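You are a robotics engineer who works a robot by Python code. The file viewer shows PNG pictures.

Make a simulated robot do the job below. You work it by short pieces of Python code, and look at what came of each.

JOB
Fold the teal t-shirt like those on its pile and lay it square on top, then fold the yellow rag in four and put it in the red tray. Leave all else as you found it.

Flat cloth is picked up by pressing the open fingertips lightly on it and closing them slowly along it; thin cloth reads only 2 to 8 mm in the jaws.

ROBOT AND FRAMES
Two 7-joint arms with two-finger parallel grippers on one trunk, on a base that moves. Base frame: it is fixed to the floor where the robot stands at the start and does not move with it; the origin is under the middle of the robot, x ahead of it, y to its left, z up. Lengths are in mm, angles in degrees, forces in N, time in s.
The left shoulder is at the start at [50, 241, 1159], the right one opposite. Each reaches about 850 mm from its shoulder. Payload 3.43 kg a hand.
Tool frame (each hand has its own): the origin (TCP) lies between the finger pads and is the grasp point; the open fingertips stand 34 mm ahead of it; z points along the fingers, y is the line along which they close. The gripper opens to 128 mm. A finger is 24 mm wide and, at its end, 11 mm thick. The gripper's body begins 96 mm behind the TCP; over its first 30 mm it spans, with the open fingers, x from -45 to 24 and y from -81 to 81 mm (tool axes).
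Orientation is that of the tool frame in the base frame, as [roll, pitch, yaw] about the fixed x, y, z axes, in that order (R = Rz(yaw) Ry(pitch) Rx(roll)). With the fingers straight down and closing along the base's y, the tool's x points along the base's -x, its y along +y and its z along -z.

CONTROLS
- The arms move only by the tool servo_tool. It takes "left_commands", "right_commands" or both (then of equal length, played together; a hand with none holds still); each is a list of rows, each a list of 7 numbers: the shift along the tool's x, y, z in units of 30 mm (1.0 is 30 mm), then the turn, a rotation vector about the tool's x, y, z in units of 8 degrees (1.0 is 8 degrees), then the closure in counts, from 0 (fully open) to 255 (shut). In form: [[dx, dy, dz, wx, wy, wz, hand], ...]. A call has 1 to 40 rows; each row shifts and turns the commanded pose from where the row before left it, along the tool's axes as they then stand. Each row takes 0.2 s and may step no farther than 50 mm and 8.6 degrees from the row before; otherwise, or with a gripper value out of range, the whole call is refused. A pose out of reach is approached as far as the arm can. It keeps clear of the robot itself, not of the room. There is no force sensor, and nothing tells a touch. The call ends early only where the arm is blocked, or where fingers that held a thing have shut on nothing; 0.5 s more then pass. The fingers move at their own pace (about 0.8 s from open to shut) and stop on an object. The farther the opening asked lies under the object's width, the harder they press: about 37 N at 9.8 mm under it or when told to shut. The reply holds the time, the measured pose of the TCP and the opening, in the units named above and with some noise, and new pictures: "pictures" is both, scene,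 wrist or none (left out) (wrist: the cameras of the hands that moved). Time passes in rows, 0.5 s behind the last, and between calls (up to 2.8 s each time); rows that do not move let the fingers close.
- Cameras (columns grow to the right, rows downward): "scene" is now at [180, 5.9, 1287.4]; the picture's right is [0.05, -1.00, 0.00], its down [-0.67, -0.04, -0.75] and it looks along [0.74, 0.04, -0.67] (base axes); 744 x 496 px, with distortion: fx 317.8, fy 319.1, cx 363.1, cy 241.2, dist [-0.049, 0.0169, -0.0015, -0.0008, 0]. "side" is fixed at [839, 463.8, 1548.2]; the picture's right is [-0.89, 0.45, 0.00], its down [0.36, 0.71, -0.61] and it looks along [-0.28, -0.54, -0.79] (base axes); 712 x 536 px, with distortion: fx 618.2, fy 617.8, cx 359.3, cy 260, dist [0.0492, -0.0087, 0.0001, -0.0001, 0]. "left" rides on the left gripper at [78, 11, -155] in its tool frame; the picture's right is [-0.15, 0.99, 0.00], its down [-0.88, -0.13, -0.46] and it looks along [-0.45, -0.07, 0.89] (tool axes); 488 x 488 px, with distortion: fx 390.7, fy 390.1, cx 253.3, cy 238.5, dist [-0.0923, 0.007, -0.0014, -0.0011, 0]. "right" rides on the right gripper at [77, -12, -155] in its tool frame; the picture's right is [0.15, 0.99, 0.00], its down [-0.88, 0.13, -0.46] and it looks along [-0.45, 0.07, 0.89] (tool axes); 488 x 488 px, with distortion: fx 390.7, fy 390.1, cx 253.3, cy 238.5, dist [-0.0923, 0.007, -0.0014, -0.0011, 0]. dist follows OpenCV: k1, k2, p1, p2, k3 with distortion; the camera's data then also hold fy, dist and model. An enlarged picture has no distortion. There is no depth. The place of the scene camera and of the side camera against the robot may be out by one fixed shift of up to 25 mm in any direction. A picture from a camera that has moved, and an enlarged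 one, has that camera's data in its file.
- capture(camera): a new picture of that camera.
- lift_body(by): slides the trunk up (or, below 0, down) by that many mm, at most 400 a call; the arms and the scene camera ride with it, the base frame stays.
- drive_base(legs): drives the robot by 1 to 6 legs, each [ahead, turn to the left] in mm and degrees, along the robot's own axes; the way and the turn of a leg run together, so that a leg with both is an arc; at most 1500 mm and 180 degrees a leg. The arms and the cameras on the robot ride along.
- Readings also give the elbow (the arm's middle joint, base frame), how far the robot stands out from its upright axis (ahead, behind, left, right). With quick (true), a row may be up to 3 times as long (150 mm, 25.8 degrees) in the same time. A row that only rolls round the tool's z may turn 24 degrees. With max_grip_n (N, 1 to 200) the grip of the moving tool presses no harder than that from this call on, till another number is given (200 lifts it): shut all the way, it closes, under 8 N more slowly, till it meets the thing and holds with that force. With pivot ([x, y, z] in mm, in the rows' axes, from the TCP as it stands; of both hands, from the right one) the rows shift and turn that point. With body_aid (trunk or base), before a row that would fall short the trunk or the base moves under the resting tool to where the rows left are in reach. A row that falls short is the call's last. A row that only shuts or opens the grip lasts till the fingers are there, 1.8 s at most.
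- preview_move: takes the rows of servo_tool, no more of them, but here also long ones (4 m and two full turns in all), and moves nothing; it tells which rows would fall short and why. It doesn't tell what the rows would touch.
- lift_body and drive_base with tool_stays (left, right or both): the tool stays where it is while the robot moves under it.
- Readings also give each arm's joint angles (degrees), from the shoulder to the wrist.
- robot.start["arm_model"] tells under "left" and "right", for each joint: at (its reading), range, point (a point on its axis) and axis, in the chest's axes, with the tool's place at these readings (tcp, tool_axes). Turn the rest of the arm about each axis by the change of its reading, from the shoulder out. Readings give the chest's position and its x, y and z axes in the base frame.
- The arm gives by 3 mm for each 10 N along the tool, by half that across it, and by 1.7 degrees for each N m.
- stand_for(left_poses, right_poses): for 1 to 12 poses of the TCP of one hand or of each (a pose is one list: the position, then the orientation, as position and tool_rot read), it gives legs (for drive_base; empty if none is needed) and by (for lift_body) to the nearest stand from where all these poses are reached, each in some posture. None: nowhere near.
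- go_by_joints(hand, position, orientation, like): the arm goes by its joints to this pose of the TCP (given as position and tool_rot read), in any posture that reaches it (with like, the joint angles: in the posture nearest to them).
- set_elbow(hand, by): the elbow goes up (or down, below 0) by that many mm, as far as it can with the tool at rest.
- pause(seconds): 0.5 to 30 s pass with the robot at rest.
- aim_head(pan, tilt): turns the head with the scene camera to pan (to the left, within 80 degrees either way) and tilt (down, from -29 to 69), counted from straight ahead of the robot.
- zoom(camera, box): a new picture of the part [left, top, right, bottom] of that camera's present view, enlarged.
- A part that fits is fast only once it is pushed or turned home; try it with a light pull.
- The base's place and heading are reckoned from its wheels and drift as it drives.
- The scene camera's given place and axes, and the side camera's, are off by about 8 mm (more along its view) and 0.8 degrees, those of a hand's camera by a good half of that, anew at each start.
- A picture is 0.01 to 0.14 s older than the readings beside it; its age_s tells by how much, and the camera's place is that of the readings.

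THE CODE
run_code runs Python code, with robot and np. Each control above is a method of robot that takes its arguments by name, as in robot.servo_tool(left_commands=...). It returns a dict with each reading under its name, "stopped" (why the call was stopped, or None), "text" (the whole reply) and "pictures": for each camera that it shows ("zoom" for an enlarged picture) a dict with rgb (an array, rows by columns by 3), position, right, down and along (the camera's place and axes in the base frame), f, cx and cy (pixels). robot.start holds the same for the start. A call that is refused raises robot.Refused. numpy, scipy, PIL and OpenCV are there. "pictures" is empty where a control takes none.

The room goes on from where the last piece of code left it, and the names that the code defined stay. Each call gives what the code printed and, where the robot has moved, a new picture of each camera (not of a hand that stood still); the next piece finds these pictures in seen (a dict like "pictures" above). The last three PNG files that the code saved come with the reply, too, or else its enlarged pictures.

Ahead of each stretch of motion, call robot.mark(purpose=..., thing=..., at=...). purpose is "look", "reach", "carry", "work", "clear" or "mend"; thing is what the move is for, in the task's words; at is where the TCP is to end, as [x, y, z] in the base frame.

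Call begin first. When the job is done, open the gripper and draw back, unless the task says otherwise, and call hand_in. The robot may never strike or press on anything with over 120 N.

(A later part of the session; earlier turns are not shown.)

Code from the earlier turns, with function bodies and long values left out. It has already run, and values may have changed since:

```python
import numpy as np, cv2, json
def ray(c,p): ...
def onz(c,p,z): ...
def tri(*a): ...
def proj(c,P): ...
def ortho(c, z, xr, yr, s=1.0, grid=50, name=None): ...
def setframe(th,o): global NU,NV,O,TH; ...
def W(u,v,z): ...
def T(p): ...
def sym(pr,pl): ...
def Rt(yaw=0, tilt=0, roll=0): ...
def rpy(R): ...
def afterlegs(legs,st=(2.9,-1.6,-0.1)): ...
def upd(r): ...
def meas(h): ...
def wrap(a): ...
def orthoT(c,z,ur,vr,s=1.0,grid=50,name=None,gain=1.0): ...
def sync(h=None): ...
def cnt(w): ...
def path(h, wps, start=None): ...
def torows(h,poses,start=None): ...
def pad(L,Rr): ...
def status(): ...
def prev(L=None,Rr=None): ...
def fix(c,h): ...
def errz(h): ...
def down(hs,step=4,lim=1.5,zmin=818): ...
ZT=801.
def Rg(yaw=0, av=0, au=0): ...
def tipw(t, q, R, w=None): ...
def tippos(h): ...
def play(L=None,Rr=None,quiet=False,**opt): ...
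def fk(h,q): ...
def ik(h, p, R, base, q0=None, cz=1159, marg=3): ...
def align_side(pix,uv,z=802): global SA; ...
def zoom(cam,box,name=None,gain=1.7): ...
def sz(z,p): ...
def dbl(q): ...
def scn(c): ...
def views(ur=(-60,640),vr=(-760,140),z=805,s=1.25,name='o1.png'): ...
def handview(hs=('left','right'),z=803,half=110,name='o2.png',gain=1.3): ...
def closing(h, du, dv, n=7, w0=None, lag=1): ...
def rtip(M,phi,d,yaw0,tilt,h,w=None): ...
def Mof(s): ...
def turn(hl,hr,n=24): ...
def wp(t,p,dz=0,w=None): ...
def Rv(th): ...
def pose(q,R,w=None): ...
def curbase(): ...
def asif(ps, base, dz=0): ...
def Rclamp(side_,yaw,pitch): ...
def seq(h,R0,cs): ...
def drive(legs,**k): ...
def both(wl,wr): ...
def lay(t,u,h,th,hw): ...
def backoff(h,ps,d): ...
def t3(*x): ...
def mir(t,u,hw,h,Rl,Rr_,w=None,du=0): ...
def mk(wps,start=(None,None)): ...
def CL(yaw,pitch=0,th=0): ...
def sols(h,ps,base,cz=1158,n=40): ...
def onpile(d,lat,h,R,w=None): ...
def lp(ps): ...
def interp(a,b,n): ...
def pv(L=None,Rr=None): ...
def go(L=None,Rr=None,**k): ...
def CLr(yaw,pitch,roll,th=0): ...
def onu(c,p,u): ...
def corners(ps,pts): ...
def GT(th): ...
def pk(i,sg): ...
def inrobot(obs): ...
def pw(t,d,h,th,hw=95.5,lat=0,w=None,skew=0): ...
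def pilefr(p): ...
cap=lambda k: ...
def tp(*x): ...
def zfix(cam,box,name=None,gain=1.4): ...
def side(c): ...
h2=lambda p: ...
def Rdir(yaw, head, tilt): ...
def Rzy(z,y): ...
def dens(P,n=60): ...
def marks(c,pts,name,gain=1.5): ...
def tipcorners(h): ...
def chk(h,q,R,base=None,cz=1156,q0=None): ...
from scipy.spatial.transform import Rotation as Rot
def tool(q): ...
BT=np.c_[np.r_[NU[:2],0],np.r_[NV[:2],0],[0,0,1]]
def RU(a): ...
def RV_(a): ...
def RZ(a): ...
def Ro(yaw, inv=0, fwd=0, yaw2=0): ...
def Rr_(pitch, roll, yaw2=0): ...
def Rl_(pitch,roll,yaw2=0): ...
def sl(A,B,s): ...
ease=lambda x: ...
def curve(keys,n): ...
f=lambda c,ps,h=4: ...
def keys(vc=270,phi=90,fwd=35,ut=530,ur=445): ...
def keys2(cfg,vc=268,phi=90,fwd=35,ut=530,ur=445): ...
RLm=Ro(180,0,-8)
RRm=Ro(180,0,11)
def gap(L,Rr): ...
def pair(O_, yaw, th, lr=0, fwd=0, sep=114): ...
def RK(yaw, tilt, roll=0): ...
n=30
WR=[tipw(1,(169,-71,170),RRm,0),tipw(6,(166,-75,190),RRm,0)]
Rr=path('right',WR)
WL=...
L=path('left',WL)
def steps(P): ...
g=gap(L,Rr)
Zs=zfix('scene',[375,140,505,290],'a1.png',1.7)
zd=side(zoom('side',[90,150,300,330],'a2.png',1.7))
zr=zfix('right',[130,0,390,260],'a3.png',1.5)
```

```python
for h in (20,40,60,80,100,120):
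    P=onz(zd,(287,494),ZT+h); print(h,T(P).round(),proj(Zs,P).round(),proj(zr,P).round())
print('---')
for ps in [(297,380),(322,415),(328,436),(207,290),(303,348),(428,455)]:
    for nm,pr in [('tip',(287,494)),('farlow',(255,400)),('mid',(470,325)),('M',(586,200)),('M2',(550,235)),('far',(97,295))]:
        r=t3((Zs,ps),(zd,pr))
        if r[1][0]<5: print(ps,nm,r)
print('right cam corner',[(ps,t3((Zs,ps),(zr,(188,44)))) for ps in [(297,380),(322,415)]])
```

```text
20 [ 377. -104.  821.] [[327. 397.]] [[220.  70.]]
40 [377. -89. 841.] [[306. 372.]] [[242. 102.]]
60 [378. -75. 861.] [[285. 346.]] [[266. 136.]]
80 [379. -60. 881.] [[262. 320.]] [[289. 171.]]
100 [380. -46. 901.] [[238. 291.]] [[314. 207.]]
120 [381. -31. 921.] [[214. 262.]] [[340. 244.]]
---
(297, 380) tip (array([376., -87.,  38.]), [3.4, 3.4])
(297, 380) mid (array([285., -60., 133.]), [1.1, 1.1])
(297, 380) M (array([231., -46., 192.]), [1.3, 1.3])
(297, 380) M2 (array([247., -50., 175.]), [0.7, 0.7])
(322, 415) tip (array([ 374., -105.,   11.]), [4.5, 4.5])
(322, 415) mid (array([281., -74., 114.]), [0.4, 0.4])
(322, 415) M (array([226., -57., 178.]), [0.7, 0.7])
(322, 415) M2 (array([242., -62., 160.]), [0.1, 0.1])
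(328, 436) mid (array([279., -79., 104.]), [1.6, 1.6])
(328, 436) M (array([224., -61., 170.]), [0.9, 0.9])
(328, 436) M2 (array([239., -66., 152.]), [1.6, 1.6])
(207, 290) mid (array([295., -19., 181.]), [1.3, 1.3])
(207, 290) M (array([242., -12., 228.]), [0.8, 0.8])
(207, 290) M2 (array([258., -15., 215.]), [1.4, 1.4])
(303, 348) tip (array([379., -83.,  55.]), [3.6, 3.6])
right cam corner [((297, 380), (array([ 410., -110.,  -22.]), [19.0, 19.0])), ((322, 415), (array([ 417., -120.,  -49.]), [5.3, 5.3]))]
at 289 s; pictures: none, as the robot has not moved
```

```python
E=dens([(455,295),(470,325),(467,355),(445,390),(400,430),(345,470),(287,494)],150)
Er=dens([(338,150),(352,123),(370,118),(400,133),(415,155),(423,182),(415,205)],100)
for p in [(206,290),(213,318),(230,333),(255,345),(280,352),(303,348)]:
    r=[t3((Zs,p),(zd,tuple(e))) for e in E]; e1=np.array([x[1][0] for x in r])
    ks=[k for k in range(len(E)) if e1[k]<2.5 and (k==0 or e1[k]<=e1[k-1]) and (k==len(E)-1 or e1[k]<=e1[k+1])]
    r2=[t3((Zs,p),(zr,tuple(e))) for e in Er]; e2=np.array([x[1][0] for x in r2]); k2=np.argmin(e2)
    print(p,[(r[k][0],E[k].round(),e1[k]) for k in ks] or ('none',e1.min()),'|',r2[k2],Er[k2].round())
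for p in [(352,123),(370,118),(400,133),(415,155),(423,182)]:
    r=[t3((zr,p),(zd,tuple(e))) for e in E]; e1=np.array([x[1][0] for x in r]); k=np.argmin(e1); print(p,r[k],E[k].round())
print(T(zr['position']),T(Zs['position']))
print('apex',t3((Zs,(385,58)),(zd,(300,62))))
```

```text
(206, 290) [(array([297., -18., 177.]), array([469., 337.]), np.float64(0.1)), (array([298., -18., 177.]), array([469., 339.]), np.float64(0.1)), (array([302., -17., 171.]), array([465., 358.]), np.float64(2.0)), (array([304., -18., 169.]), array([462., 363.]), np.float64(2.2)), (array([306., -18., 167.]), array([459., 368.]), np.float64(2.4)), (array([327., -20., 148.]), array([415., 417.]), np.float64(2.4)), (array([328., -21., 147.]), array([412., 419.]), np.float64(2.3)), (array([330., -21., 145.]), array([409., 422.]), np.float64(2.2)), (array([330., -21., 145.]), array([408., 423.]), np.float64(2.2)), (array([332., -21., 144.]), array([405., 426.]), np.float64(2.1)), (array([333., -21., 143.]), array([402., 428.]), np.float64(2.0)), (array([335., -22., 141.]), array([397., 432.]), np.float64(1.8)), (array([339., -23., 138.]), array([387., 439.]), np.float64(1.3)), (array([343., -23., 135.]), array([379., 445.]), np.float64(0.9)), (array([347., -24., 131.]), array([370., 452.]), np.float64(0.4)), (array([350., -25., 129.]), array([362., 458.]), np.float64(0.0)), (array([351., -25., 128.]), array([360., 459.]), np.float64(0.0)), (array([355., -26., 125.]), array([350., 466.]), np.float64(0.5))] | (array([323., -22., 152.]), [1.3, 1.3]) [415. 205.]
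(213, 318) [(array([299., -23., 160.]), array([466., 357.]), np.float64(0.7)), (array([301., -23., 158.]), array([463., 362.]), np.float64(0.5)), (array([302., -23., 156.]), array([460., 367.]), np.float64(0.3)), (array([304., -23., 155.]), array([458., 370.]), np.float64(0.2)), (array([305., -24., 153.]), array([454., 375.]), np.float64(0.0)), (array([306., -24., 152.]), array([453., 377.]), np.float64(0.0)), (array([307., -24., 151.]), array([451., 380.]), np.float64(0.1)), (array([309., -24., 149.]), array([448., 385.]), np.float64(0.3)), (array([311., -24., 147.]), array([445., 390.]), np.float64(0.5)), (array([312., -24., 146.]), array([442., 393.]), np.float64(0.4)), (array([314., -24., 145.]), array([439., 395.]), np.float64(0.3)), (array([315., -25., 143.]), array([436., 398.]), np.float64(0.2)), (array([316., -25., 142.]), array([433., 401.]), np.float64(0.1)), (array([318., -25., 141.]), array([430., 403.]), np.float64(0.0)), (array([318., -25., 140.]), array([428., 405.]), np.float64(0.0)), (array([320., -26., 139.]), array([425., 407.]), np.float64(0.1)), (array([321., -26., 138.]), array([423., 410.]), np.float64(0.2)), (array([322., -26., 137.]), array([420., 413.]), np.float64(0.3)), (array([324., -26., 135.]), array([417., 415.]), np.float64(0.4)), (array([325., -27., 134.]), array([414., 418.]), np.float64(0.5)), (array([326., -27., 133.]), array([411., 421.]), np.float64(0.6)), (array([328., -27., 132.]), array([408., 423.]), np.float64(0.7)), (array([329., -27., 131.]), array([405., 426.]), np.float64(0.8)), (array([330., -28., 129.]), array([402., 428.]), np.float64(0.9)), (array([332., -28., 128.]), array([399., 431.]), np.float64(1.0)), (array([337., -29., 123.]), array([386., 440.]), np.float64(1.7)), (array([343., -30., 119.]), array([373., 450.]),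 np.float64(2.4))] | (array([313., -24., 146.]), [0.1, 0.1]) [422. 177.]
(230, 333) [(array([297., -30., 152.]), array([467., 355.]), np.float64(0.0)), (array([297., -30., 151.]), array([466., 357.]), np.float64(0.0)), (array([299., -31., 149.]), array([463., 362.]), np.float64(0.2)), (array([301., -31., 147.]), array([460., 367.]), np.float64(0.4)), (array([303., -31., 145.]), array([456., 372.]), np.float64(0.6)), (array([305., -31., 143.]), array([453., 377.]), np.float64(0.8)), (array([306., -31., 142.]), array([451., 380.]), np.float64(0.9)), (array([308., -31., 140.]), array([448., 385.]), np.float64(1.1)), (array([310., -32., 138.]), array([445., 390.]), np.float64(1.3)), (array([311., -32., 137.]), array([442., 393.]), np.float64(1.2)), (array([312., -32., 135.]), array([439., 395.]), np.float64(1.1)), (array([314., -32., 134.]), array([436., 398.]), np.float64(1.0)), (array([315., -33., 133.]), array([433., 401.]), np.float64(0.9)), (array([316., -33., 132.]), array([430., 403.]), np.float64(0.8)), (array([318., -33., 130.]), array([427., 406.]), np.float64(0.7)), (array([319., -33., 130.]), array([425., 407.]), np.float64(0.7)), (array([320., -34., 128.]), array([423., 410.]), np.float64(0.6)), (array([321., -34., 127.]), array([420., 413.]), np.float64(0.5)), (array([323., -34., 126.]), array([417., 415.]), np.float64(0.4)), (array([324., -35., 125.]), array([414., 418.]), np.float64(0.3)), (array([325., -35., 123.]), array([411., 421.]), np.float64(0.2)), (array([327., -35., 122.]), array([408., 423.]), np.float64(0.1)), (array([328., -35., 121.]), array([405., 426.]), np.float64(0.0)), (array([329., -36., 120.]), array([403., 427.]), np.float64(0.0)), (array([330., -36., 119.]), array([400., 430.]), np.float64(0.1)), (array([334., -37., 115.]), array([391.,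 437.]), np.float64(0.6)), (array([340., -38., 110.]), array([378., 446.]), np.float64(1.3)), (array([346., -40., 105.]), array([363., 457.]), np.float64(2.1))] | (array([305., -32., 143.]), [0.1, 0.1]) [413. 152.]
(255, 345) [(array([291., -41., 150.]), array([469., 333.]), np.float64(0.1)), (array([335., -48., 103.]), array([387., 439.]), np.float64(2.0)), (array([340., -50.,  99.]), array([378., 446.]), np.float64(1.5)), (array([345., -51.,  95.]), array([367., 454.]), np.float64(0.9)), (array([350., -52.,  90.]), array([355., 463.]), np.float64(0.3)), (array([353., -53.,  88.]), array([349., 467.]), np.float64(0.0))] | (array([300., -43., 141.]), [0.0, 0.0]) [393. 130.]
(280, 352) [(array([288., -52., 149.]), array([465., 315.]), np.float64(0.0)), (array([370., -71.,  65.]), array([307., 486.]), np.float64(0.0))] | (array([298., -53., 140.]), [1.0, 1.0]) [370. 118.]
(303, 348) [(array([287., -61., 152.]), array([455., 295.]), np.float64(0.2))] | (array([287., -60., 156.]), [2.3, 2.3]) [367. 119.]
(352, 123) (array([328., -48., 103.]), [0.0, 0.0]) [400. 430.]
(370, 118) (array([288., -58., 156.]), [0.1, 0.1]) [455. 295.]
(400, 133) (array([307., -36., 131.]), [0.0, 0.0]) [446. 389.]
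(415, 155) (array([291., -39., 165.]), [0.0, 0.0]) [465. 315.]
(423, 182) (array([293., -36., 175.]), [0.0, 0.0]) [460. 306.]
[ 141.99720975 -126.42745679 1179.7       ] [ -31.01697702   22.25847699 1279.        ]
apex (array([314., -81., 279.]), [2.5, 2.5])
at 289 s; pictures: none, as the robot has not moved
```

```python
def Lev(psi,pitch,cam,rv=0):
    # fingers along heading psi, camera on left(+1)/right(-1); pitch about v axis = pitch+rv
    M=np.array([[0,cam,0],[0,0,cam*1.],[1,0,0]],float).T
    x=np.array([0,cam,0.]);z=np.array([1.,0,0]);M=np.c_[x,np.cross(z,x),z]
    return BT@RV_(pitch+rv)@RZ(psi)@M
def best(h,q,R_,base,cz=1156,seeds=((60,40,-60,100,-90,70),(80,10,-90,60,-100,70),(10,50,-10,120,-60,70))):
    out=[]
    for s in seeds:
        for q7 in (-120,0,120):
            r=chk(h,q,R_,base=base,q0=list(s)+[q7],cz=cz); out.append(r)
    out.sort(key=lambda r:(round(r[1]),abs(r[0][6])))
    return out[0]
vb=140
for yaw in (35,):
  for camin in (True,False):
    print('yaw',yaw,'cameras in' if camin else 'cameras out')
    cl_,cr_=(-1,1) if camin else (1,-1)
    for ub in (-380,-450):
        print(' clamp',ub,best('left',(-12,vb+62,0),Lev(-yaw,10,cl_),(ub,vb,0)),best('right',(-12,vb-62,0),Lev(yaw,10,cr_),(ub,vb,0)))
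    for base in [(-185,140,0),(-195,150,10)]:
        for (u,h,rv) in [(400,345,40),(570,130,45),(440,16,48)]:
            a=best('left',(u,270+62,h),Lev(-yaw,10,cl_,rv),base); b=best('right',(u,270-62,h),Lev(yaw,10,cr_,rv),base)
            print(' ',base,(u,h),a[0],a[1],a[2][1],b[0],b[1])
```

```text
yaw 35 cameras in
 clamp -380 (array([ 13.,  55., -85., 121.,  98.,  45.,  28.]), 0.0, array([-284.,  624.,  967.])) (array([ 13.,  55., -85., 122.,  98.,  45.,  28.]), 0.0, array([-284., -343.,  967.]))
 clamp -450 (array([ 22.,  52., -82., 115., 105.,  38.,  31.]), 0.0, array([-321.,  614.,  966.])) (array([ 22.,  52., -82., 115., 105.,  38.,  31.]), 0.0, array([-321., -334.,  966.]))
  (-185, 140, 0) (400, 345) [ 80.  54. -46.  96. -86.  76. -62.] 0.0 624.0 [103.  24. -79.  92. -98.  59. -29.] 0.0
  (-185, 140, 0) (570, 130) [ 73.  25. -49.  38.  89. -65.  78.] 0.0 499.0 [ 79.  -2. -62.  30. -98.  50. -81.] 0.0
  (-185, 140, 0) (440, 16) [ 49.  47. -54.  80. -90.  50. -86.] 0.0 596.0 [  87.   16. -115.   76. -100.   19.  -30.] 0.0
  (-195, 150, 10) (400, 345) [ 85.  36. -51.  84. -89.  75. -67.] 0.0 607.0 [104.  40. -79. 102. -99.  62. -25.] 0.0
  (-195, 150, 10) (570, 130) [  84.    1.  -67.    8.  -71.   59. -117.] 20.2 438.0 [ 79.  22. -75.  53. -93.  46. -66.] 0.0
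  (-195, 150, 10) (440, 16) [ 63.  30. -70.  63.  98. -48.  87.] 0.1 575.0 [  83.   34. -107.   87. -115.   24.  -21.] 0.0
yaw 35 cameras out
 clamp -380 (array([-12.,  49., -55., 122., -89., -28.,  26.]), 0.0, array([-365.,  605.,  943.])) (array([-12.,  49., -55., 122., -89., -28.,  26.]), 0.0, array([-364., -325.,  943.]))
 clamp -450 (array([-13.,  38., -38., 115., -75., -10.,  12.]), 0.0, array([-441.,  561.,  906.])) (array([-13.,  37., -38., 115., -75., -10.,  12.]), 0.0, array([-442., -280.,  905.]))
  (-185, 140, 0) (400, 345) [-40. 124.  52.  96. -47.  45. 102.] 0.1 630.0 [  80.   12.  -45.   92. -120.   84.  142.] 0.0
  (-185, 140, 0) (570, 130) [ 79.  28. -69.  38. -73.  59.  77.] 0.0 511.0 [  76.   -4.  -52.   29. -108.   53.   98.] 0.0
  (-185, 140, 0) (440, 16) [ 66.  51. -81.  80. -74.  38.  92.] 0.0 611.0 [  38.   -1.  -28.   76. -145.   67.  109.] 0.0
  (-195, 150, 10) (400, 345) [ 97.  41. -72.  84. -75.  64. 111.] 0.0 624.0 [  74.   23.  -36.  102. -122.   91.  144.] 0.0
  (-195, 150, 10) (570, 130) [ 85.   1. -75.   8. -62.  59.  62.] 20.2 438.0 [  63.   10.  -31.   53. -128.   64.  105.] 0.0
  (-195, 150, 10) (440, 16) [ 67.  31. -77.  63. -77.  45.  86.] 0.0 579.0 [  41.   24.  -42.   87. -132.   58.  126.] 0.0
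at 289 s; pictures: none, as the robot has not moved
```

```python
RGL=Rl_(-8,0,20); print((BT.T@RGL).round(2))
RKc=RK(8,34)
n=15
L=path('left',[tipw(8,(275,130,205),sl(Ro(150,-12,12),RGL,8/15),40),tipw(n,(347,-5,168),RGL,44)])
Rr=path('right',[tipw(9,(309,-93,395),RKc,0),tipw(n,(309,-93,395),RKc,0)])
print(steps(L),min(gap(L,Rr)))
robot.mark(purpose='mend',thing='yellow rag',at=list(map(float,W(335,27,ZT+163))))
go(L,Rr)
cl=fix(cap('left'),'left'); sd=side(cap('side')); sc=scn(cap('scene'))
P=W(377,-85,ZT+175)
def zat(cam,P,r,name,gain=1.6):
    c={'left':lambda:fix(cap('left'),'left'),'right':lambda:fix(cap('right'),'right'),'side':lambda:side(cap('side')),'scene':lambda:scn(cap('scene'))}[cam]()
    H,Wd=c['rgb'].shape[:2]; p=np.array(proj(c,P)).ravel(); ry=r*H/Wd
    x0=int(np.clip(p[0]-r,0,Wd-2*r)); y0=int(np.clip(p[1]-ry,0,H-2*ry)); box=[x0,y0,int(x0+2*r),int(y0+2*ry)]
    return side(zoom('side',box,name,gain)) if cam=='side' else zfix(cam,box,name,gain)
zl=zat('left',P,130,'a1.png'); zd=zat('side',P+[0,0,50],130,'a2.png'); Zs=zat('scene',P+[0,0,50],100,'a3.png')
```

```text
[[-0.05 -0.94  0.34]
 [ 0.13 -0.34 -0.93]
 [ 0.99 -0.    0.14]]
(np.float64(32.90851754389386), np.float64(5.829160586151754)) 251
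left uvz [334.8  26.8 964.9] err [-0.7  0.1  0.6] rot err 0.3 w 42.6 q [29.6, 32.3, -43.0, 90.7, -37.1, 34.1, -96.9] elbow [  4. 412. 929.]
right uvz [ 289.7  -95.5 1224.6] err [-0.5  0.1  0.4] rot err 0.2 w 4.2 q [127.0, 33.8, -85.0, 101.1, -84.3, 92.0, -119.3] elbow [  66. -381. 1319.]
base [-191.   15.] -0.6 chest z 1156.3 t 292.6
tips [346.3  -4.8 168.8] [308.5 -92.9 395.4]
at 293 s; pictures: scene, right, left, side, a1.png, a2.png, a3.png
```

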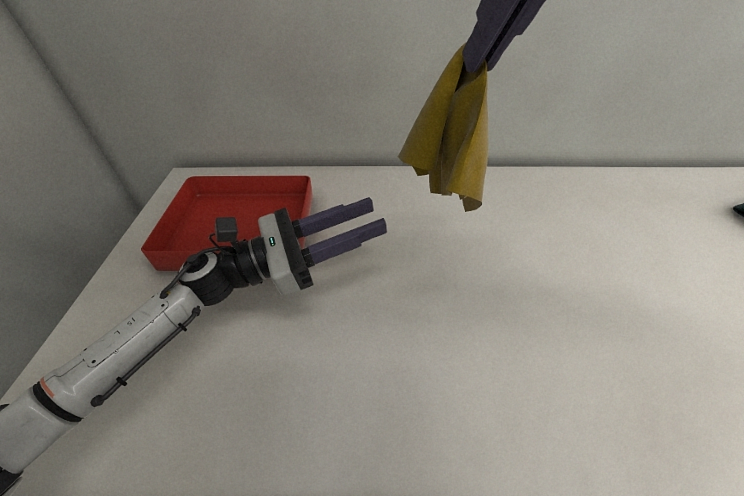

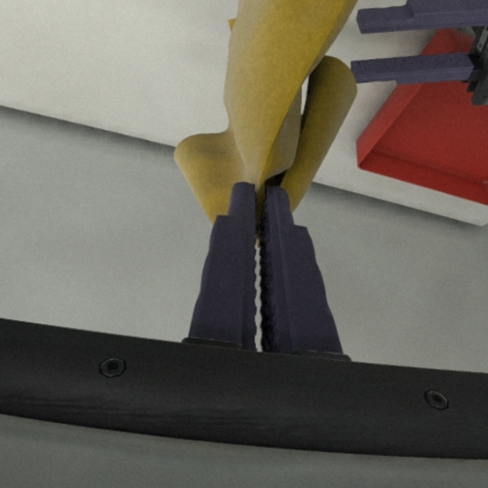

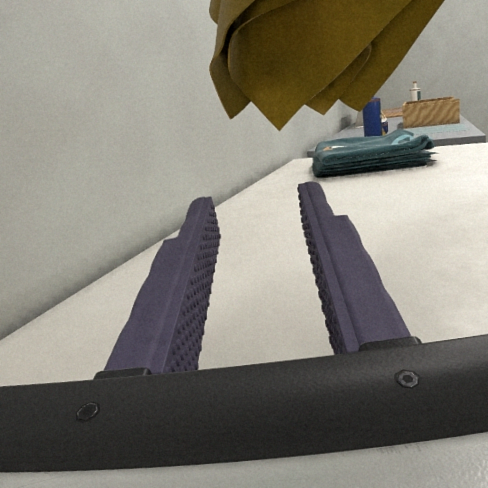

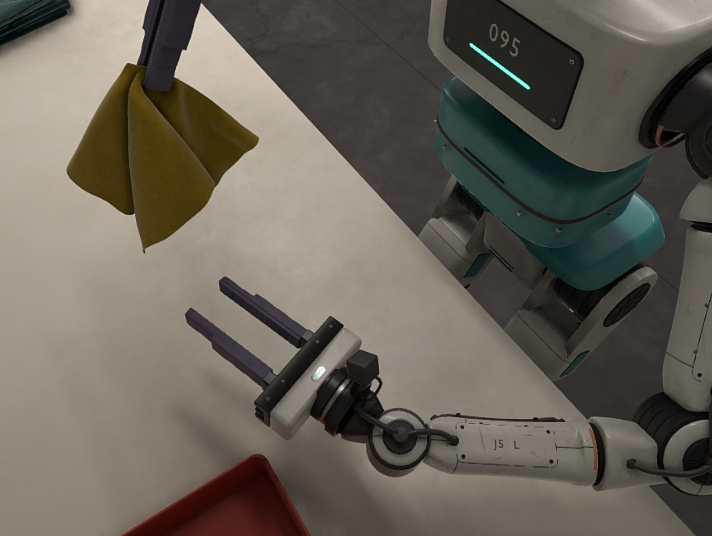

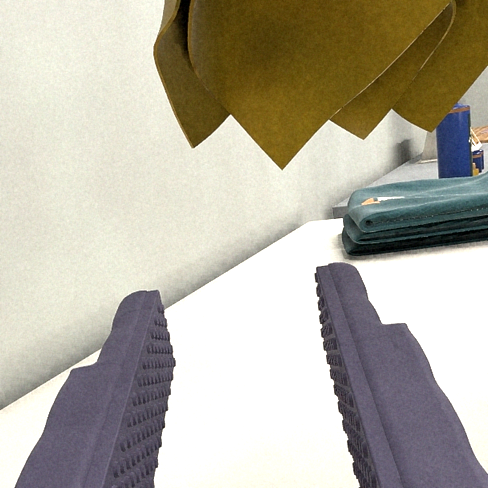

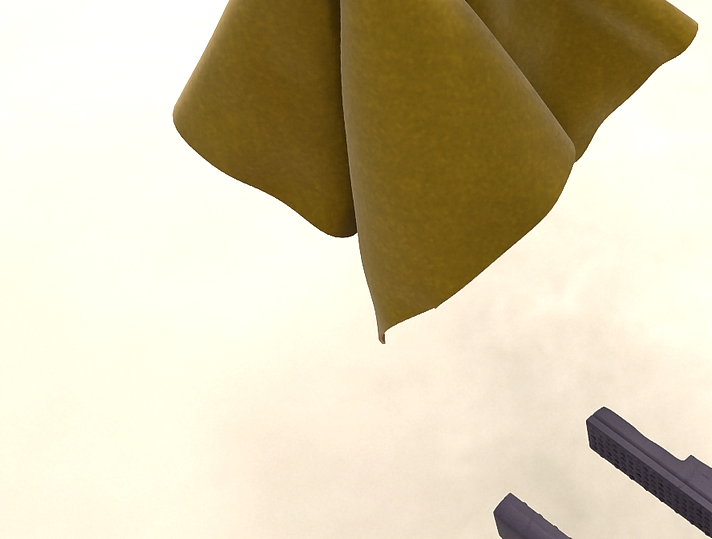

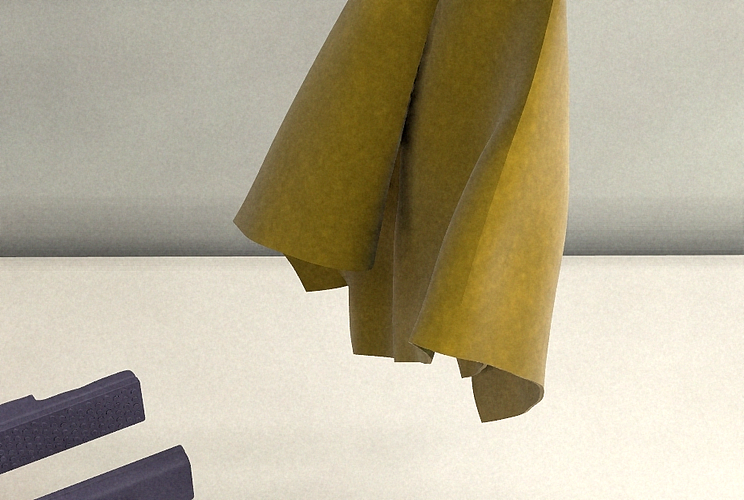

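```python
A={'c1':(192,148),'c2':(282,169),'c3':(363,139),'c4':(430,131)}
B={'s1':(306,292),'s2':(353,354),'s3':(394,361),'s4':(431,363),'s5':(462,378),'s6':(482,422),'s0':(233,222)}
for a,pa in A.items():
    for b,pb in B.items():
        r=t3((zl,pa),(Zs,pb))
        if max(r[1])<7: print(a,b,r,proj(zd,W(r[0][0],r[0][1],r[0][2]+ZT)).round())
    for pd in [(383,343),(436,308)]:
        r=t3((zl,pa),(zd,pd))
        if max(r[1])<8: print(a,pd,r,proj(Zs,W(r[0][0],r[0][1],r[0][2]+ZT)).round())
```

```text
c1 s1 (array([378., -61., 213.]), [4.5, 4.5]) [[382. 332.]]
c1 (383, 343) (array([379., -54., 216.]), [1.2, 1.2]) [[287. 272.]]
c2 s2 (array([351., -78., 201.]), [4.4, 4.4]) [[437. 295.]]
c2 (436, 308) (array([353., -70., 204.]), [1.4, 1.4]) [[332. 334.]]
c3 s2 (array([324., -73., 212.]), [2.4, 2.4]) [[497. 259.]]
c3 s3 (array([326., -89., 210.]), [0.2, 0.2]) [[478. 239.]]
c3 s4 (array([ 329., -104.,  209.]), [1.0, 1.0]) [[458. 222.]]
c3 s5 (array([ 329., -116.,  206.]), [4.6, 4.6]) [[449. 209.]]
c4 s4 (array([308., -99., 215.]), [6.8, 6.8]) [[506. 199.]]
c4 s5 (array([ 308., -111.,  212.]), [3.8, 3.8]) [[496. 187.]]
c4 s6 (array([ 303., -118.,  205.]), [4.6, 4.6]) [[504. 183.]]
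at 293 s; pictures: none, as the robot has not moved
```

```python
p,R=meas('left')
pts=[p+R@np.array([12,sy,34]) for sy in (-21.3,21.3)]
for c,nm in [(zd,'zd'),(Zs,'Zs'),(zl,'zl')]: print(nm,[proj(c,P).round().ravel().tolist() for P in pts])
def sh(c,dx,dy):
    c=dict(c); c['cx']=c['cx']+dx; c['cy']=c['cy']+dy; return c
for d in (200,220,240,260,280,300):
    o=zl['position']; v=onz(zl,(282,169),ZT+100)-o; v/=np.linalg.norm(v); P=o+v*d
    print('c2',d,T(P).round()-[0,0,ZT],proj(zd,P).round(),proj(Zs,P).round())
for d in (220,240,260,280,300):
    o=zl['position']; v=onz(zl,(192,148),ZT+100)-o; v/=np.linalg.norm(v); P=o+v*d
    print('c1',d,T(P).round()-[0,0,ZT],proj(zd,P).round(),proj(Zs,P).round())
zl6=zfix('left',[190,0,370,180],'a1.png',2.6); zd6=zat('side',W(365,-60,ZT+215),45,'a2.png',1.7); Zs6=zat('scene',W(350,-70,ZT+215),45,'a3.png',2.2)
```

```text
zd [[495.0, 478.0], [572.0, 408.0]]
Zs [[145.0, 362.0], [184.0, 423.0]]
zl [[164.0, 288.0], [314.0, 267.0]]
c2 200 [332. -11. 208.] [[544. 373.]] [[189. 359.]]
c2 220 [338. -30. 207.] [[510. 350.]] [[236. 351.]]
c2 240 [345. -49. 206.] [[477. 327.]] [[283. 343.]]
c2 260 [351. -68. 205.] [[444. 305.]] [[328. 336.]]
c2 280 [357. -87. 203.] [[413. 284.]] [[372. 328.]]
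c2 300 [ 364. -106.  202.] [[382. 263.]] [[415. 321.]]
c1 220 [362. -21. 216.] [[458. 377.]] [[210. 295.]]
c1 240 [370. -39. 216.] [[419. 356.]] [[253. 284.]]
c1 260 [379. -57. 216.] [[381. 335.]] [[295. 272.]]
c1 280 [388. -75. 216.] [[344. 315.]] [[336. 261.]]
c1 300 [396. -93. 216.] [[308. 295.]] [[376. 250.]]
at 293 s; pictures: a1.png, a2.png, a3.png
```

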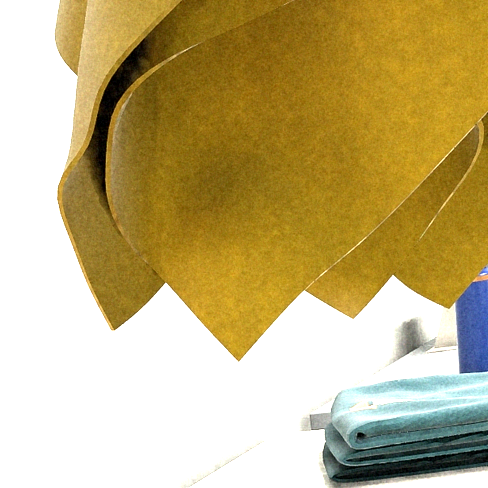

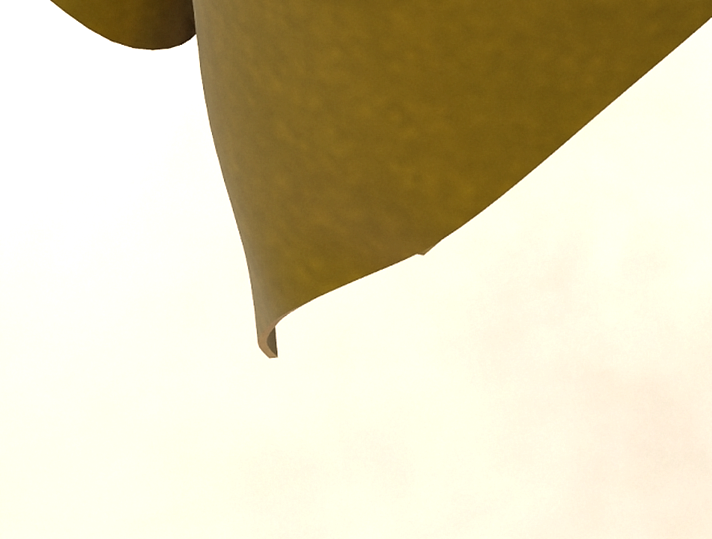

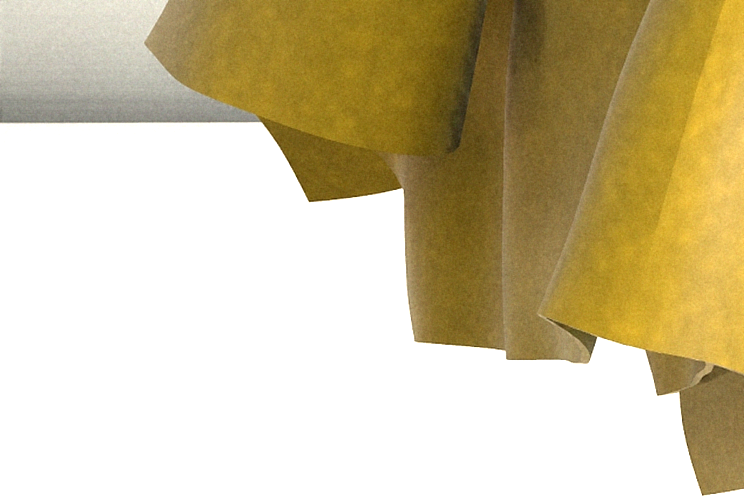

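```python
RGL2=Rl_(-8,0,-3)
L=path('left',[tipw(4,(388,-34,218),RGL2,26)])
robot.mark(purpose='mend',thing='yellow rag',at=list(map(float,W(390,0,ZT+213))))
go(L,None)
zl7=zfix('left',[180,70,340,230],'a1.png',2.0); zd7=zat('side',W(378,-50,ZT+218),45,'a2.png',1.5); Zs7=zat('scene',W(375,-55,ZT+218),45,'a3.png',1.8)
p,R=meas('left'); pts=[p+R@np.array([12,sy,34]) for sy in (-13,13)]
for c,nm in [(zd7,'zd'),(Zs7,'Zs'),(zl7,'zl')]: print(nm,[proj(c,P).round().ravel().tolist() for P in pts])
```

```text
left uvz [3.8880e+02 1.0000e-01 1.0153e+03] err [-0.9  0.5  1. ] rot err 0.3 w 25.6 q [56.5, 16.1, -48.4, 48.8, -34.4, 72.0, -93.8] elbow [ 117.  329. 1001.]
right uvz [ 289.6  -95.2 1224.6] err [-0.6  0.4  0.4] rot err 0.2 w 4.2 q [127.0, 33.8, -85.0, 101.2, -84.3, 92.0, -119.2] elbow [  66. -381. 1319.]
base [-191.   15.] -0.6 chest z 1156.3 t 293.9
tips [387.1 -33.5 219.2] [308.5 -92.7 395.4]
zd [[221.0, 375.0], [414.0, 296.0]]
Zs [[244.0, 122.0], [249.0, 198.0]]
zl [[155.0, 377.0], [305.0, 357.0]]
at 294 s; pictures: scene, left, side, a1.png, a2.png, a3.png
```

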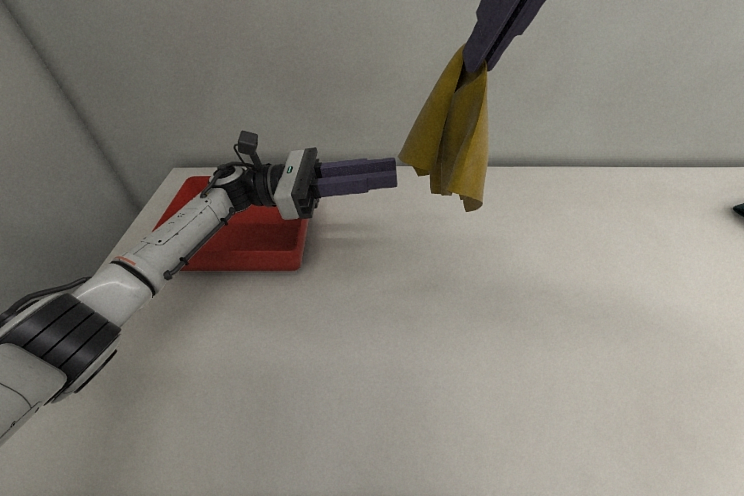

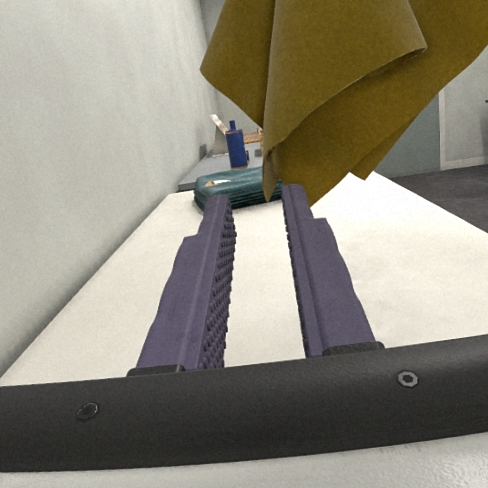

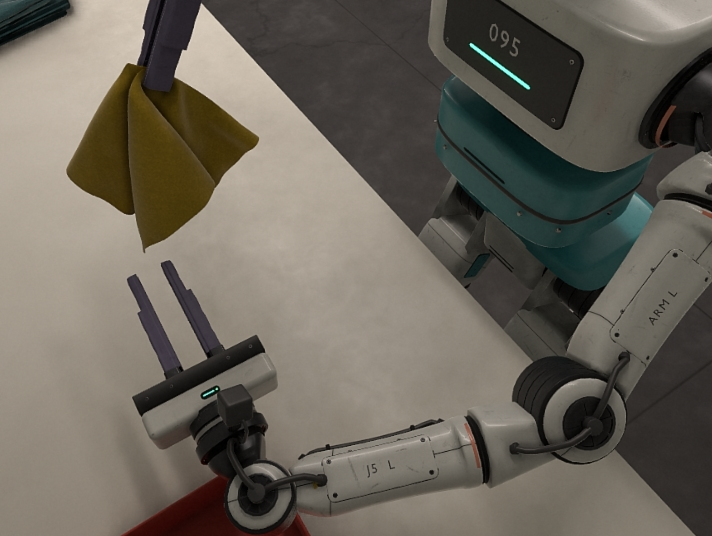

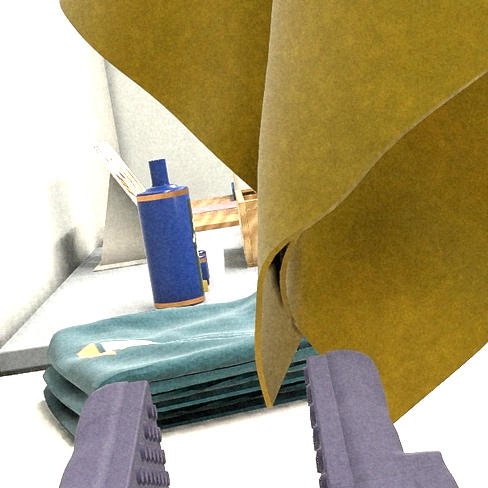

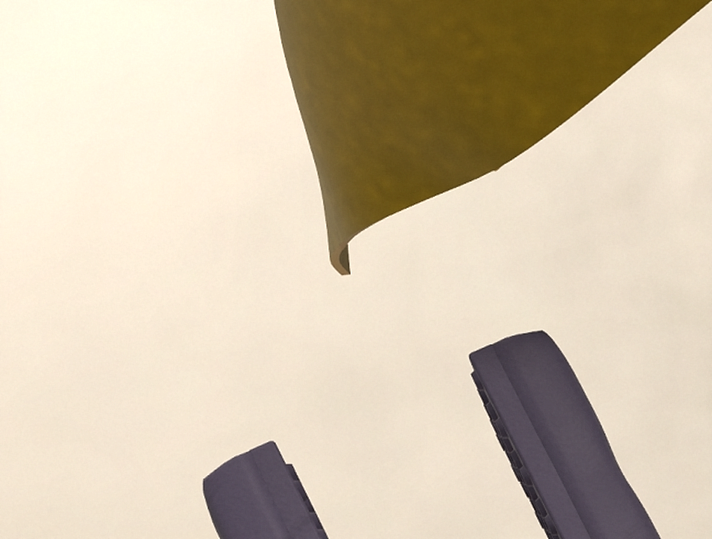

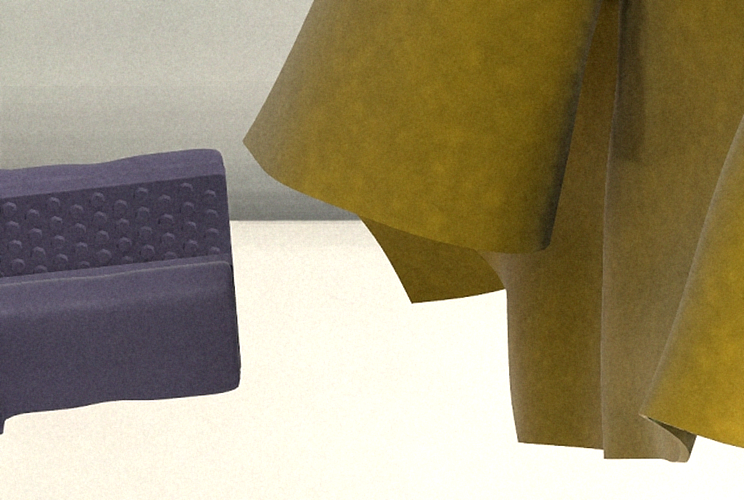

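```python
a=sh(zd7,54,61); b=sh(Zs7,-17,57); c=sh(zl7,-3,2)
print(t3((c,(269,406)),(a,(347,274)),(b,(412,303))))
print(t3((c,(269,406)),(b,(412,303))))
print('E1',t3((c,(260,330)),(b,(361,218))),t3((c,(258,350)),(b,(375,240))))
print('E2',t3((c,(302,340)),(b,(504,290))))
print('c2',t3((b,(519,442)),(a,(496,170))))
```

```text
(array([381., -66., 216.]), [1.1, 0.8, 0.4])
(array([380., -66., 217.]), [0.6, 0.6])
E1 (array([380., -54., 234.]), [0.7, 0.7]) (array([381., -57., 229.]), [0.4, 0.4])
E2 (array([371., -80., 226.]), [0.0, 0.0])
c2 (array([356., -84., 204.]), [0.5, 0.5])
at 294 s; pictures: none, as the robot has not moved
```

```python
L=path('left',[tipw(2,(382,-55,220),RGL2,24),tipw(4,(381,-78,225),RGL2,22),tipw(6,(380,-79,227),RGL2,0),tipw(7,(380,-79,227),RGL2,0)])
robot.mark(purpose='mend',thing='yellow rag',at=list(map(float,W(382,-45,ZT+222))))
go(L,None)
zl7=zfix('left',[180,110,340,270],'a1.png',2.0); zd7=zat('side',W(378,-65,ZT+222),45,'a2.png',1.5)
```

```text
left uvz [ 381.   -45.5 1023. ] err [-0.8 -0.2 -0.3] rot err 0.3 w 2.8 q [56.3, 12.8, -49.5, 52.0, -36.0, 66.1, -92.4] elbow [119. 311. 997.]
right uvz [ 289.8  -95.4 1224.5] err [-0.4  0.2  0.3] rot err 0.2 w 4.2 q [127.0, 33.8, -85.0, 101.2, -84.3, 92.0, -119.2] elbow [  66. -381. 1319.]
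base [-191.   15.] -0.6 chest z 1156.3 t 301.0
tips [379.3 -79.1 226.9] [308.6 -92.8 395.3]
at 301 s; pictures: scene, left, side, a1.png, a2.png
```

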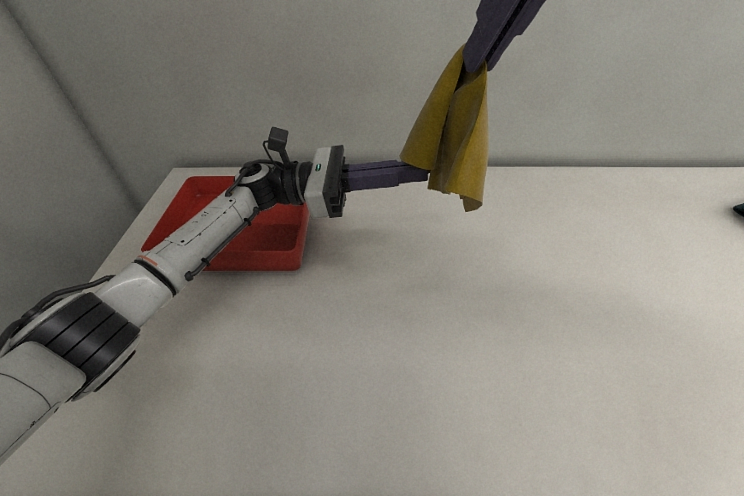

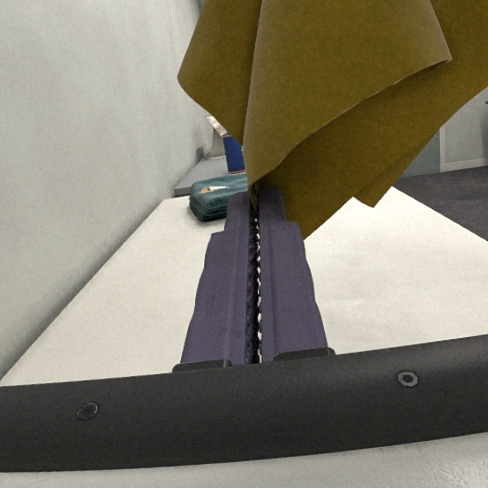

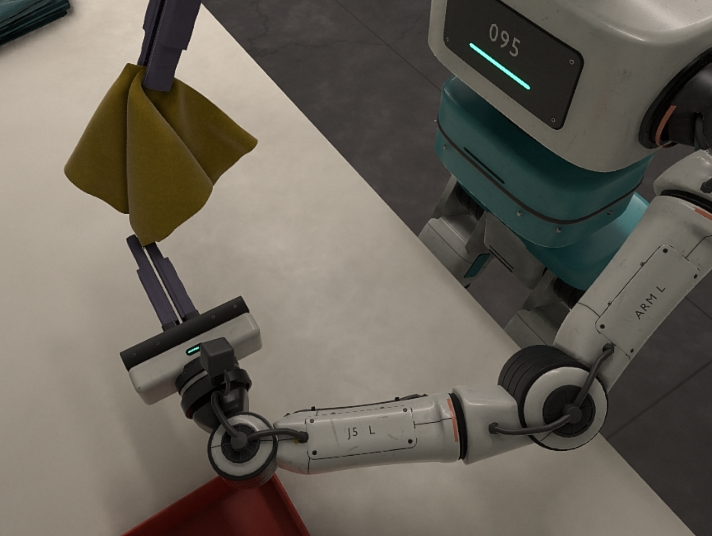

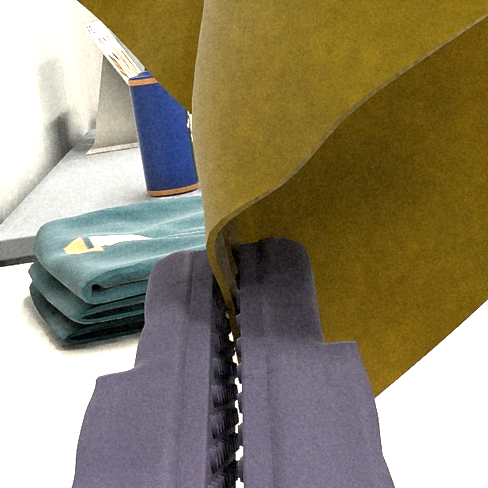

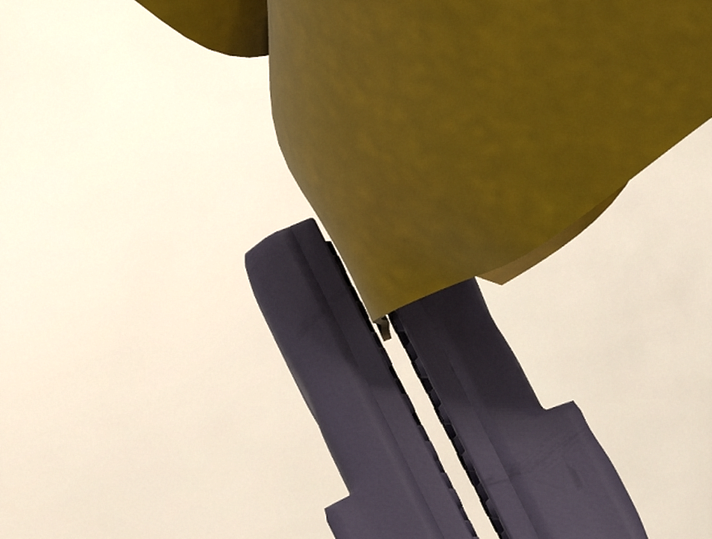

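```python
n=27
Ra=Ro(90,-30,15); Rb=Ro(35,-5,38); Rc=RK(0,62)
L=path('left',[tipw(4,(395,-25,262),sl(RGL2,Ra,0.42),0),tipw(10,(402,50,345),Ra,0),tipw(19,(410,35,425),Rb,0),tipw(n,(420,15,465),Rc,0)])
RRv=RK(35,80)
Rr=path('right',[tipw(4,(303,-93,372),RKc,0),tipw(10,(300,-85,305),RK(12,38),0),tipw(12,(292,-92,305),RK(14,42),40),tipw(17,(225,-165,270),RK(22,58),44),tipw(n,(235,-110,165),RRv,44)])
print(steps(L),steps(Rr),gap(L,Rr))
print([round(float(np.linalg.norm((a[0]+34*a[1][:,2])-(b[0]+34*b[1][:,2])))) for a,b in zip(L[:12],Rr[:12])])
print(pv(L,Rr))
print(chk('right',(235,-110,165),RRv,q0=[100,35,-85,110,-120,50,-100]),chk('left',(420,15,465),Rc,q0=[110,20,-80,80,-80,80,-110]))
```

```text
(np.float64(24.415446296391977), np.float64(7.738492406986713)) (np.float64(30.899695533601445), np.float64(3.5753792494252377)) [247, 221, 196, 172, 151, 136, 129, 131, 123, 116, 124, 136, 148, 168, 193, 215, 227, 231, 237, 244, 251, 258, 265, 272, 277, 282, 284]
[182, 174, 165, 159, 152, 147, 148, 155, 165, 174, 181, 191]
right hand would fall short: row 15, 16, 17, 18, 19, 20, 21, 22, 23, 24, 25, 26, 27 (row 15: joint 4 at its end (1 is at the shoulder); short by 10.0 mm and 1.0 degrees; the last pose is in reach with the trunk moved by 50.0 mm; with body_aid the robot looks for a place from which the rows are in reach)
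(array([ -20.,   53.,  -11.,  141., -161.,   17., -157.]), 17.5, array([-195., -470.,  969.])) (array([ 127.,   13.,  -92.,   88., -114.,   83., -102.]), 0.0, array([ 106.,  302., 1342.]))
at 301 s; pictures: scene, side
```

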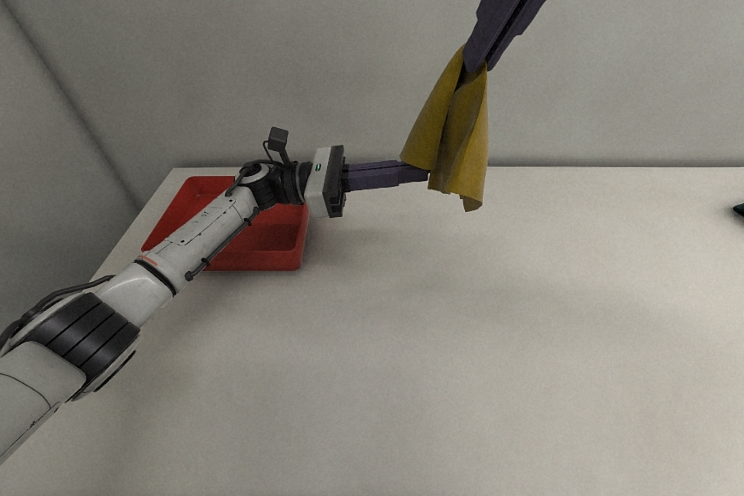

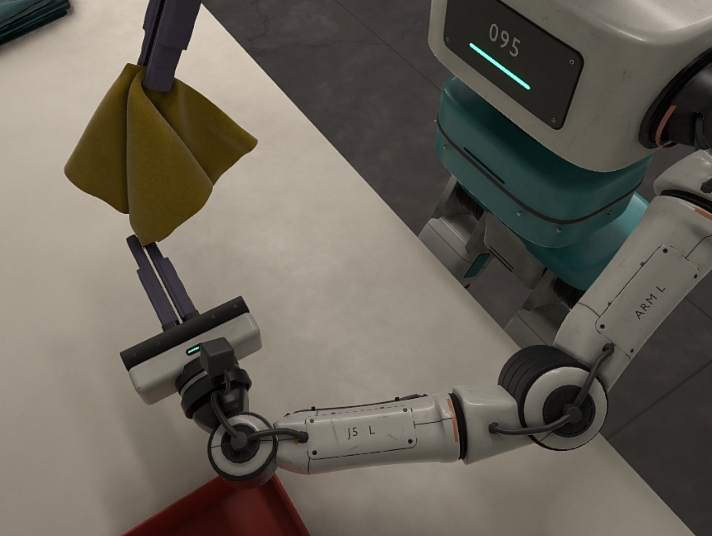

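```python
q0=[100,35,-85,110,-120,50,-100]
for q,R_ in [((300,-170,200),RK(55,70)),((330,-60,150),RK(60,85)),((330,-30,150),RK(30,85)),((350,-30,150),RK(10,85)),((300,-190,240),RK(40,55)),((330,-60,150),Rr_(5,0,-30)),((330,-30,150),Rr_(5,0,-60))]:
    print(q,chk('right',q,R_,q0=q0),best('right',q,R_,curbase()))
```

```text
(300, -170, 200) (array([ 122.,   78., -144.,  119., -161.,  -15., -119.]), 23.8, array([ -73., -528., 1184.])) (array([ 82.,  84., -94., 120., -37.,  21., 115.]), 0.0, array([ -97., -533., 1148.]))
(330, -60, 150) (array([  63.,   62.,  -91.,  108., -149.,  -18., -144.]), 0.0, array([  -2., -493., 1081.])) (array([ 41.,  60., -64., 108., -13.,  16.,  74.]), 0.0, array([ -28., -486., 1031.]))
(330, -30, 150) (array([   3.,   27.,  -27.,  126., -161.,   30., -169.]), 23.1, array([-111., -362.,  878.])) (array([  5.,  28., -34., 127.,  -5., -31.,  30.]), 0.0, array([-107., -364.,  880.]))
(350, -30, 150) (array([ 112.,   -8., -144.,  122., -161.,   97.,  -27.]), 31.1, array([ 145., -177., 1257.])) (array([ -9.,  -9., -27., 123., -30., -34.,  15.]), 0.0, array([-172., -171.,  852.]))
(300, -190, 240) (array([ 138.,   81., -133.,  130.,  -90.,   35., -169.]), 2.4, array([ -94., -531., 1195.])) (array([-10., 133.,  -1., 129.,  23.,   6.,  92.]), 0.0, array([ -90., -456., 1358.]))
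(330, -60, 150) (array([ 25.,  53., -41., 108., -51.,  23., -75.]), 0.0, array([ -50., -466.,  981.])) (array([  57.,   62.,  -84.,  108., -158.,  -17.,   44.]), 0.0, array([  -9., -492., 1069.]))
(330, -30, 150) (array([ 54.,  50., -91., 127., -37., -49., -83.]), 0.0, array([  28., -452., 1030.])) (array([  -5.,   10.,  -20.,  127., -161.,   34.,   -9.]), 0.0, array([-153., -274.,  849.]))
at 301 s; pictures: none, as the robot has not moved
```

```python
n=30
Ra=Ro(90,-30,15); Rc=Ro(90,12,48)
L=path('left',[tipw(4,(395,-25,262),sl(RGL2,Ra,0.42),0),tipw(10,(402,50,345),Ra,0),tipw(20,(400,40,465),Rc,0),tipw(n,(400,40,465),Rc,0)])
RRv=Rr_(15,0,-10); Rm=Ro(-40,20,22)
Rr=path('right',[tipw(4,(303,-93,372),RKc,0),tipw(10,(300,-85,305),RK(8,34),0),tipw(12,(293,-90,312),RK(4,32),40),tipw(19,(280,-200,295),Rm,44),tipw(n,(365,-190,185),RRv,44)])
print(steps(L),steps(Rr),min(gap(L,Rr)))
robot.mark(purpose='mend',thing='yellow rag',at=list(map(float,W(375,33,ZT+487))))
go(L,Rr)
P=W(390,20,ZT+230)
zd=zat('side',P,190,'a2.png'); Zs=zat('scene',P,200,'a3.png')
```

```text
(np.float64(24.415446296391977), np.float64(7.337389482521254)) (np.float64(24.595174428468876), np.float64(8.147433950611578)) 78
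left uvz [ 374.7   33.4 1288.8] err [-0.6  0.5  0.5] rot err 0.3 w 2.8 q [132.8, 2.5, -95.3, 68.8, -97.6, 94.4, -22.6] elbow [  86.  251. 1368.]
right uvz [ 359.7 -222.4  994.5] err [ 0.4 -0.  -0.3] rot err 0.3 w 43.3 q [74.9, 58.2, -85.5, 68.3, -16.2, 68.4, -95.7] elbow [  27. -478. 1112.]
base [-191.   15.] -0.6 chest z 1158.0 t 307.5
tips [399.4  40.5 465.5] [ 365.4 -190.   184.8]
at 309 s; pictures: scene, right, left, side, a2.png, a3.png
```

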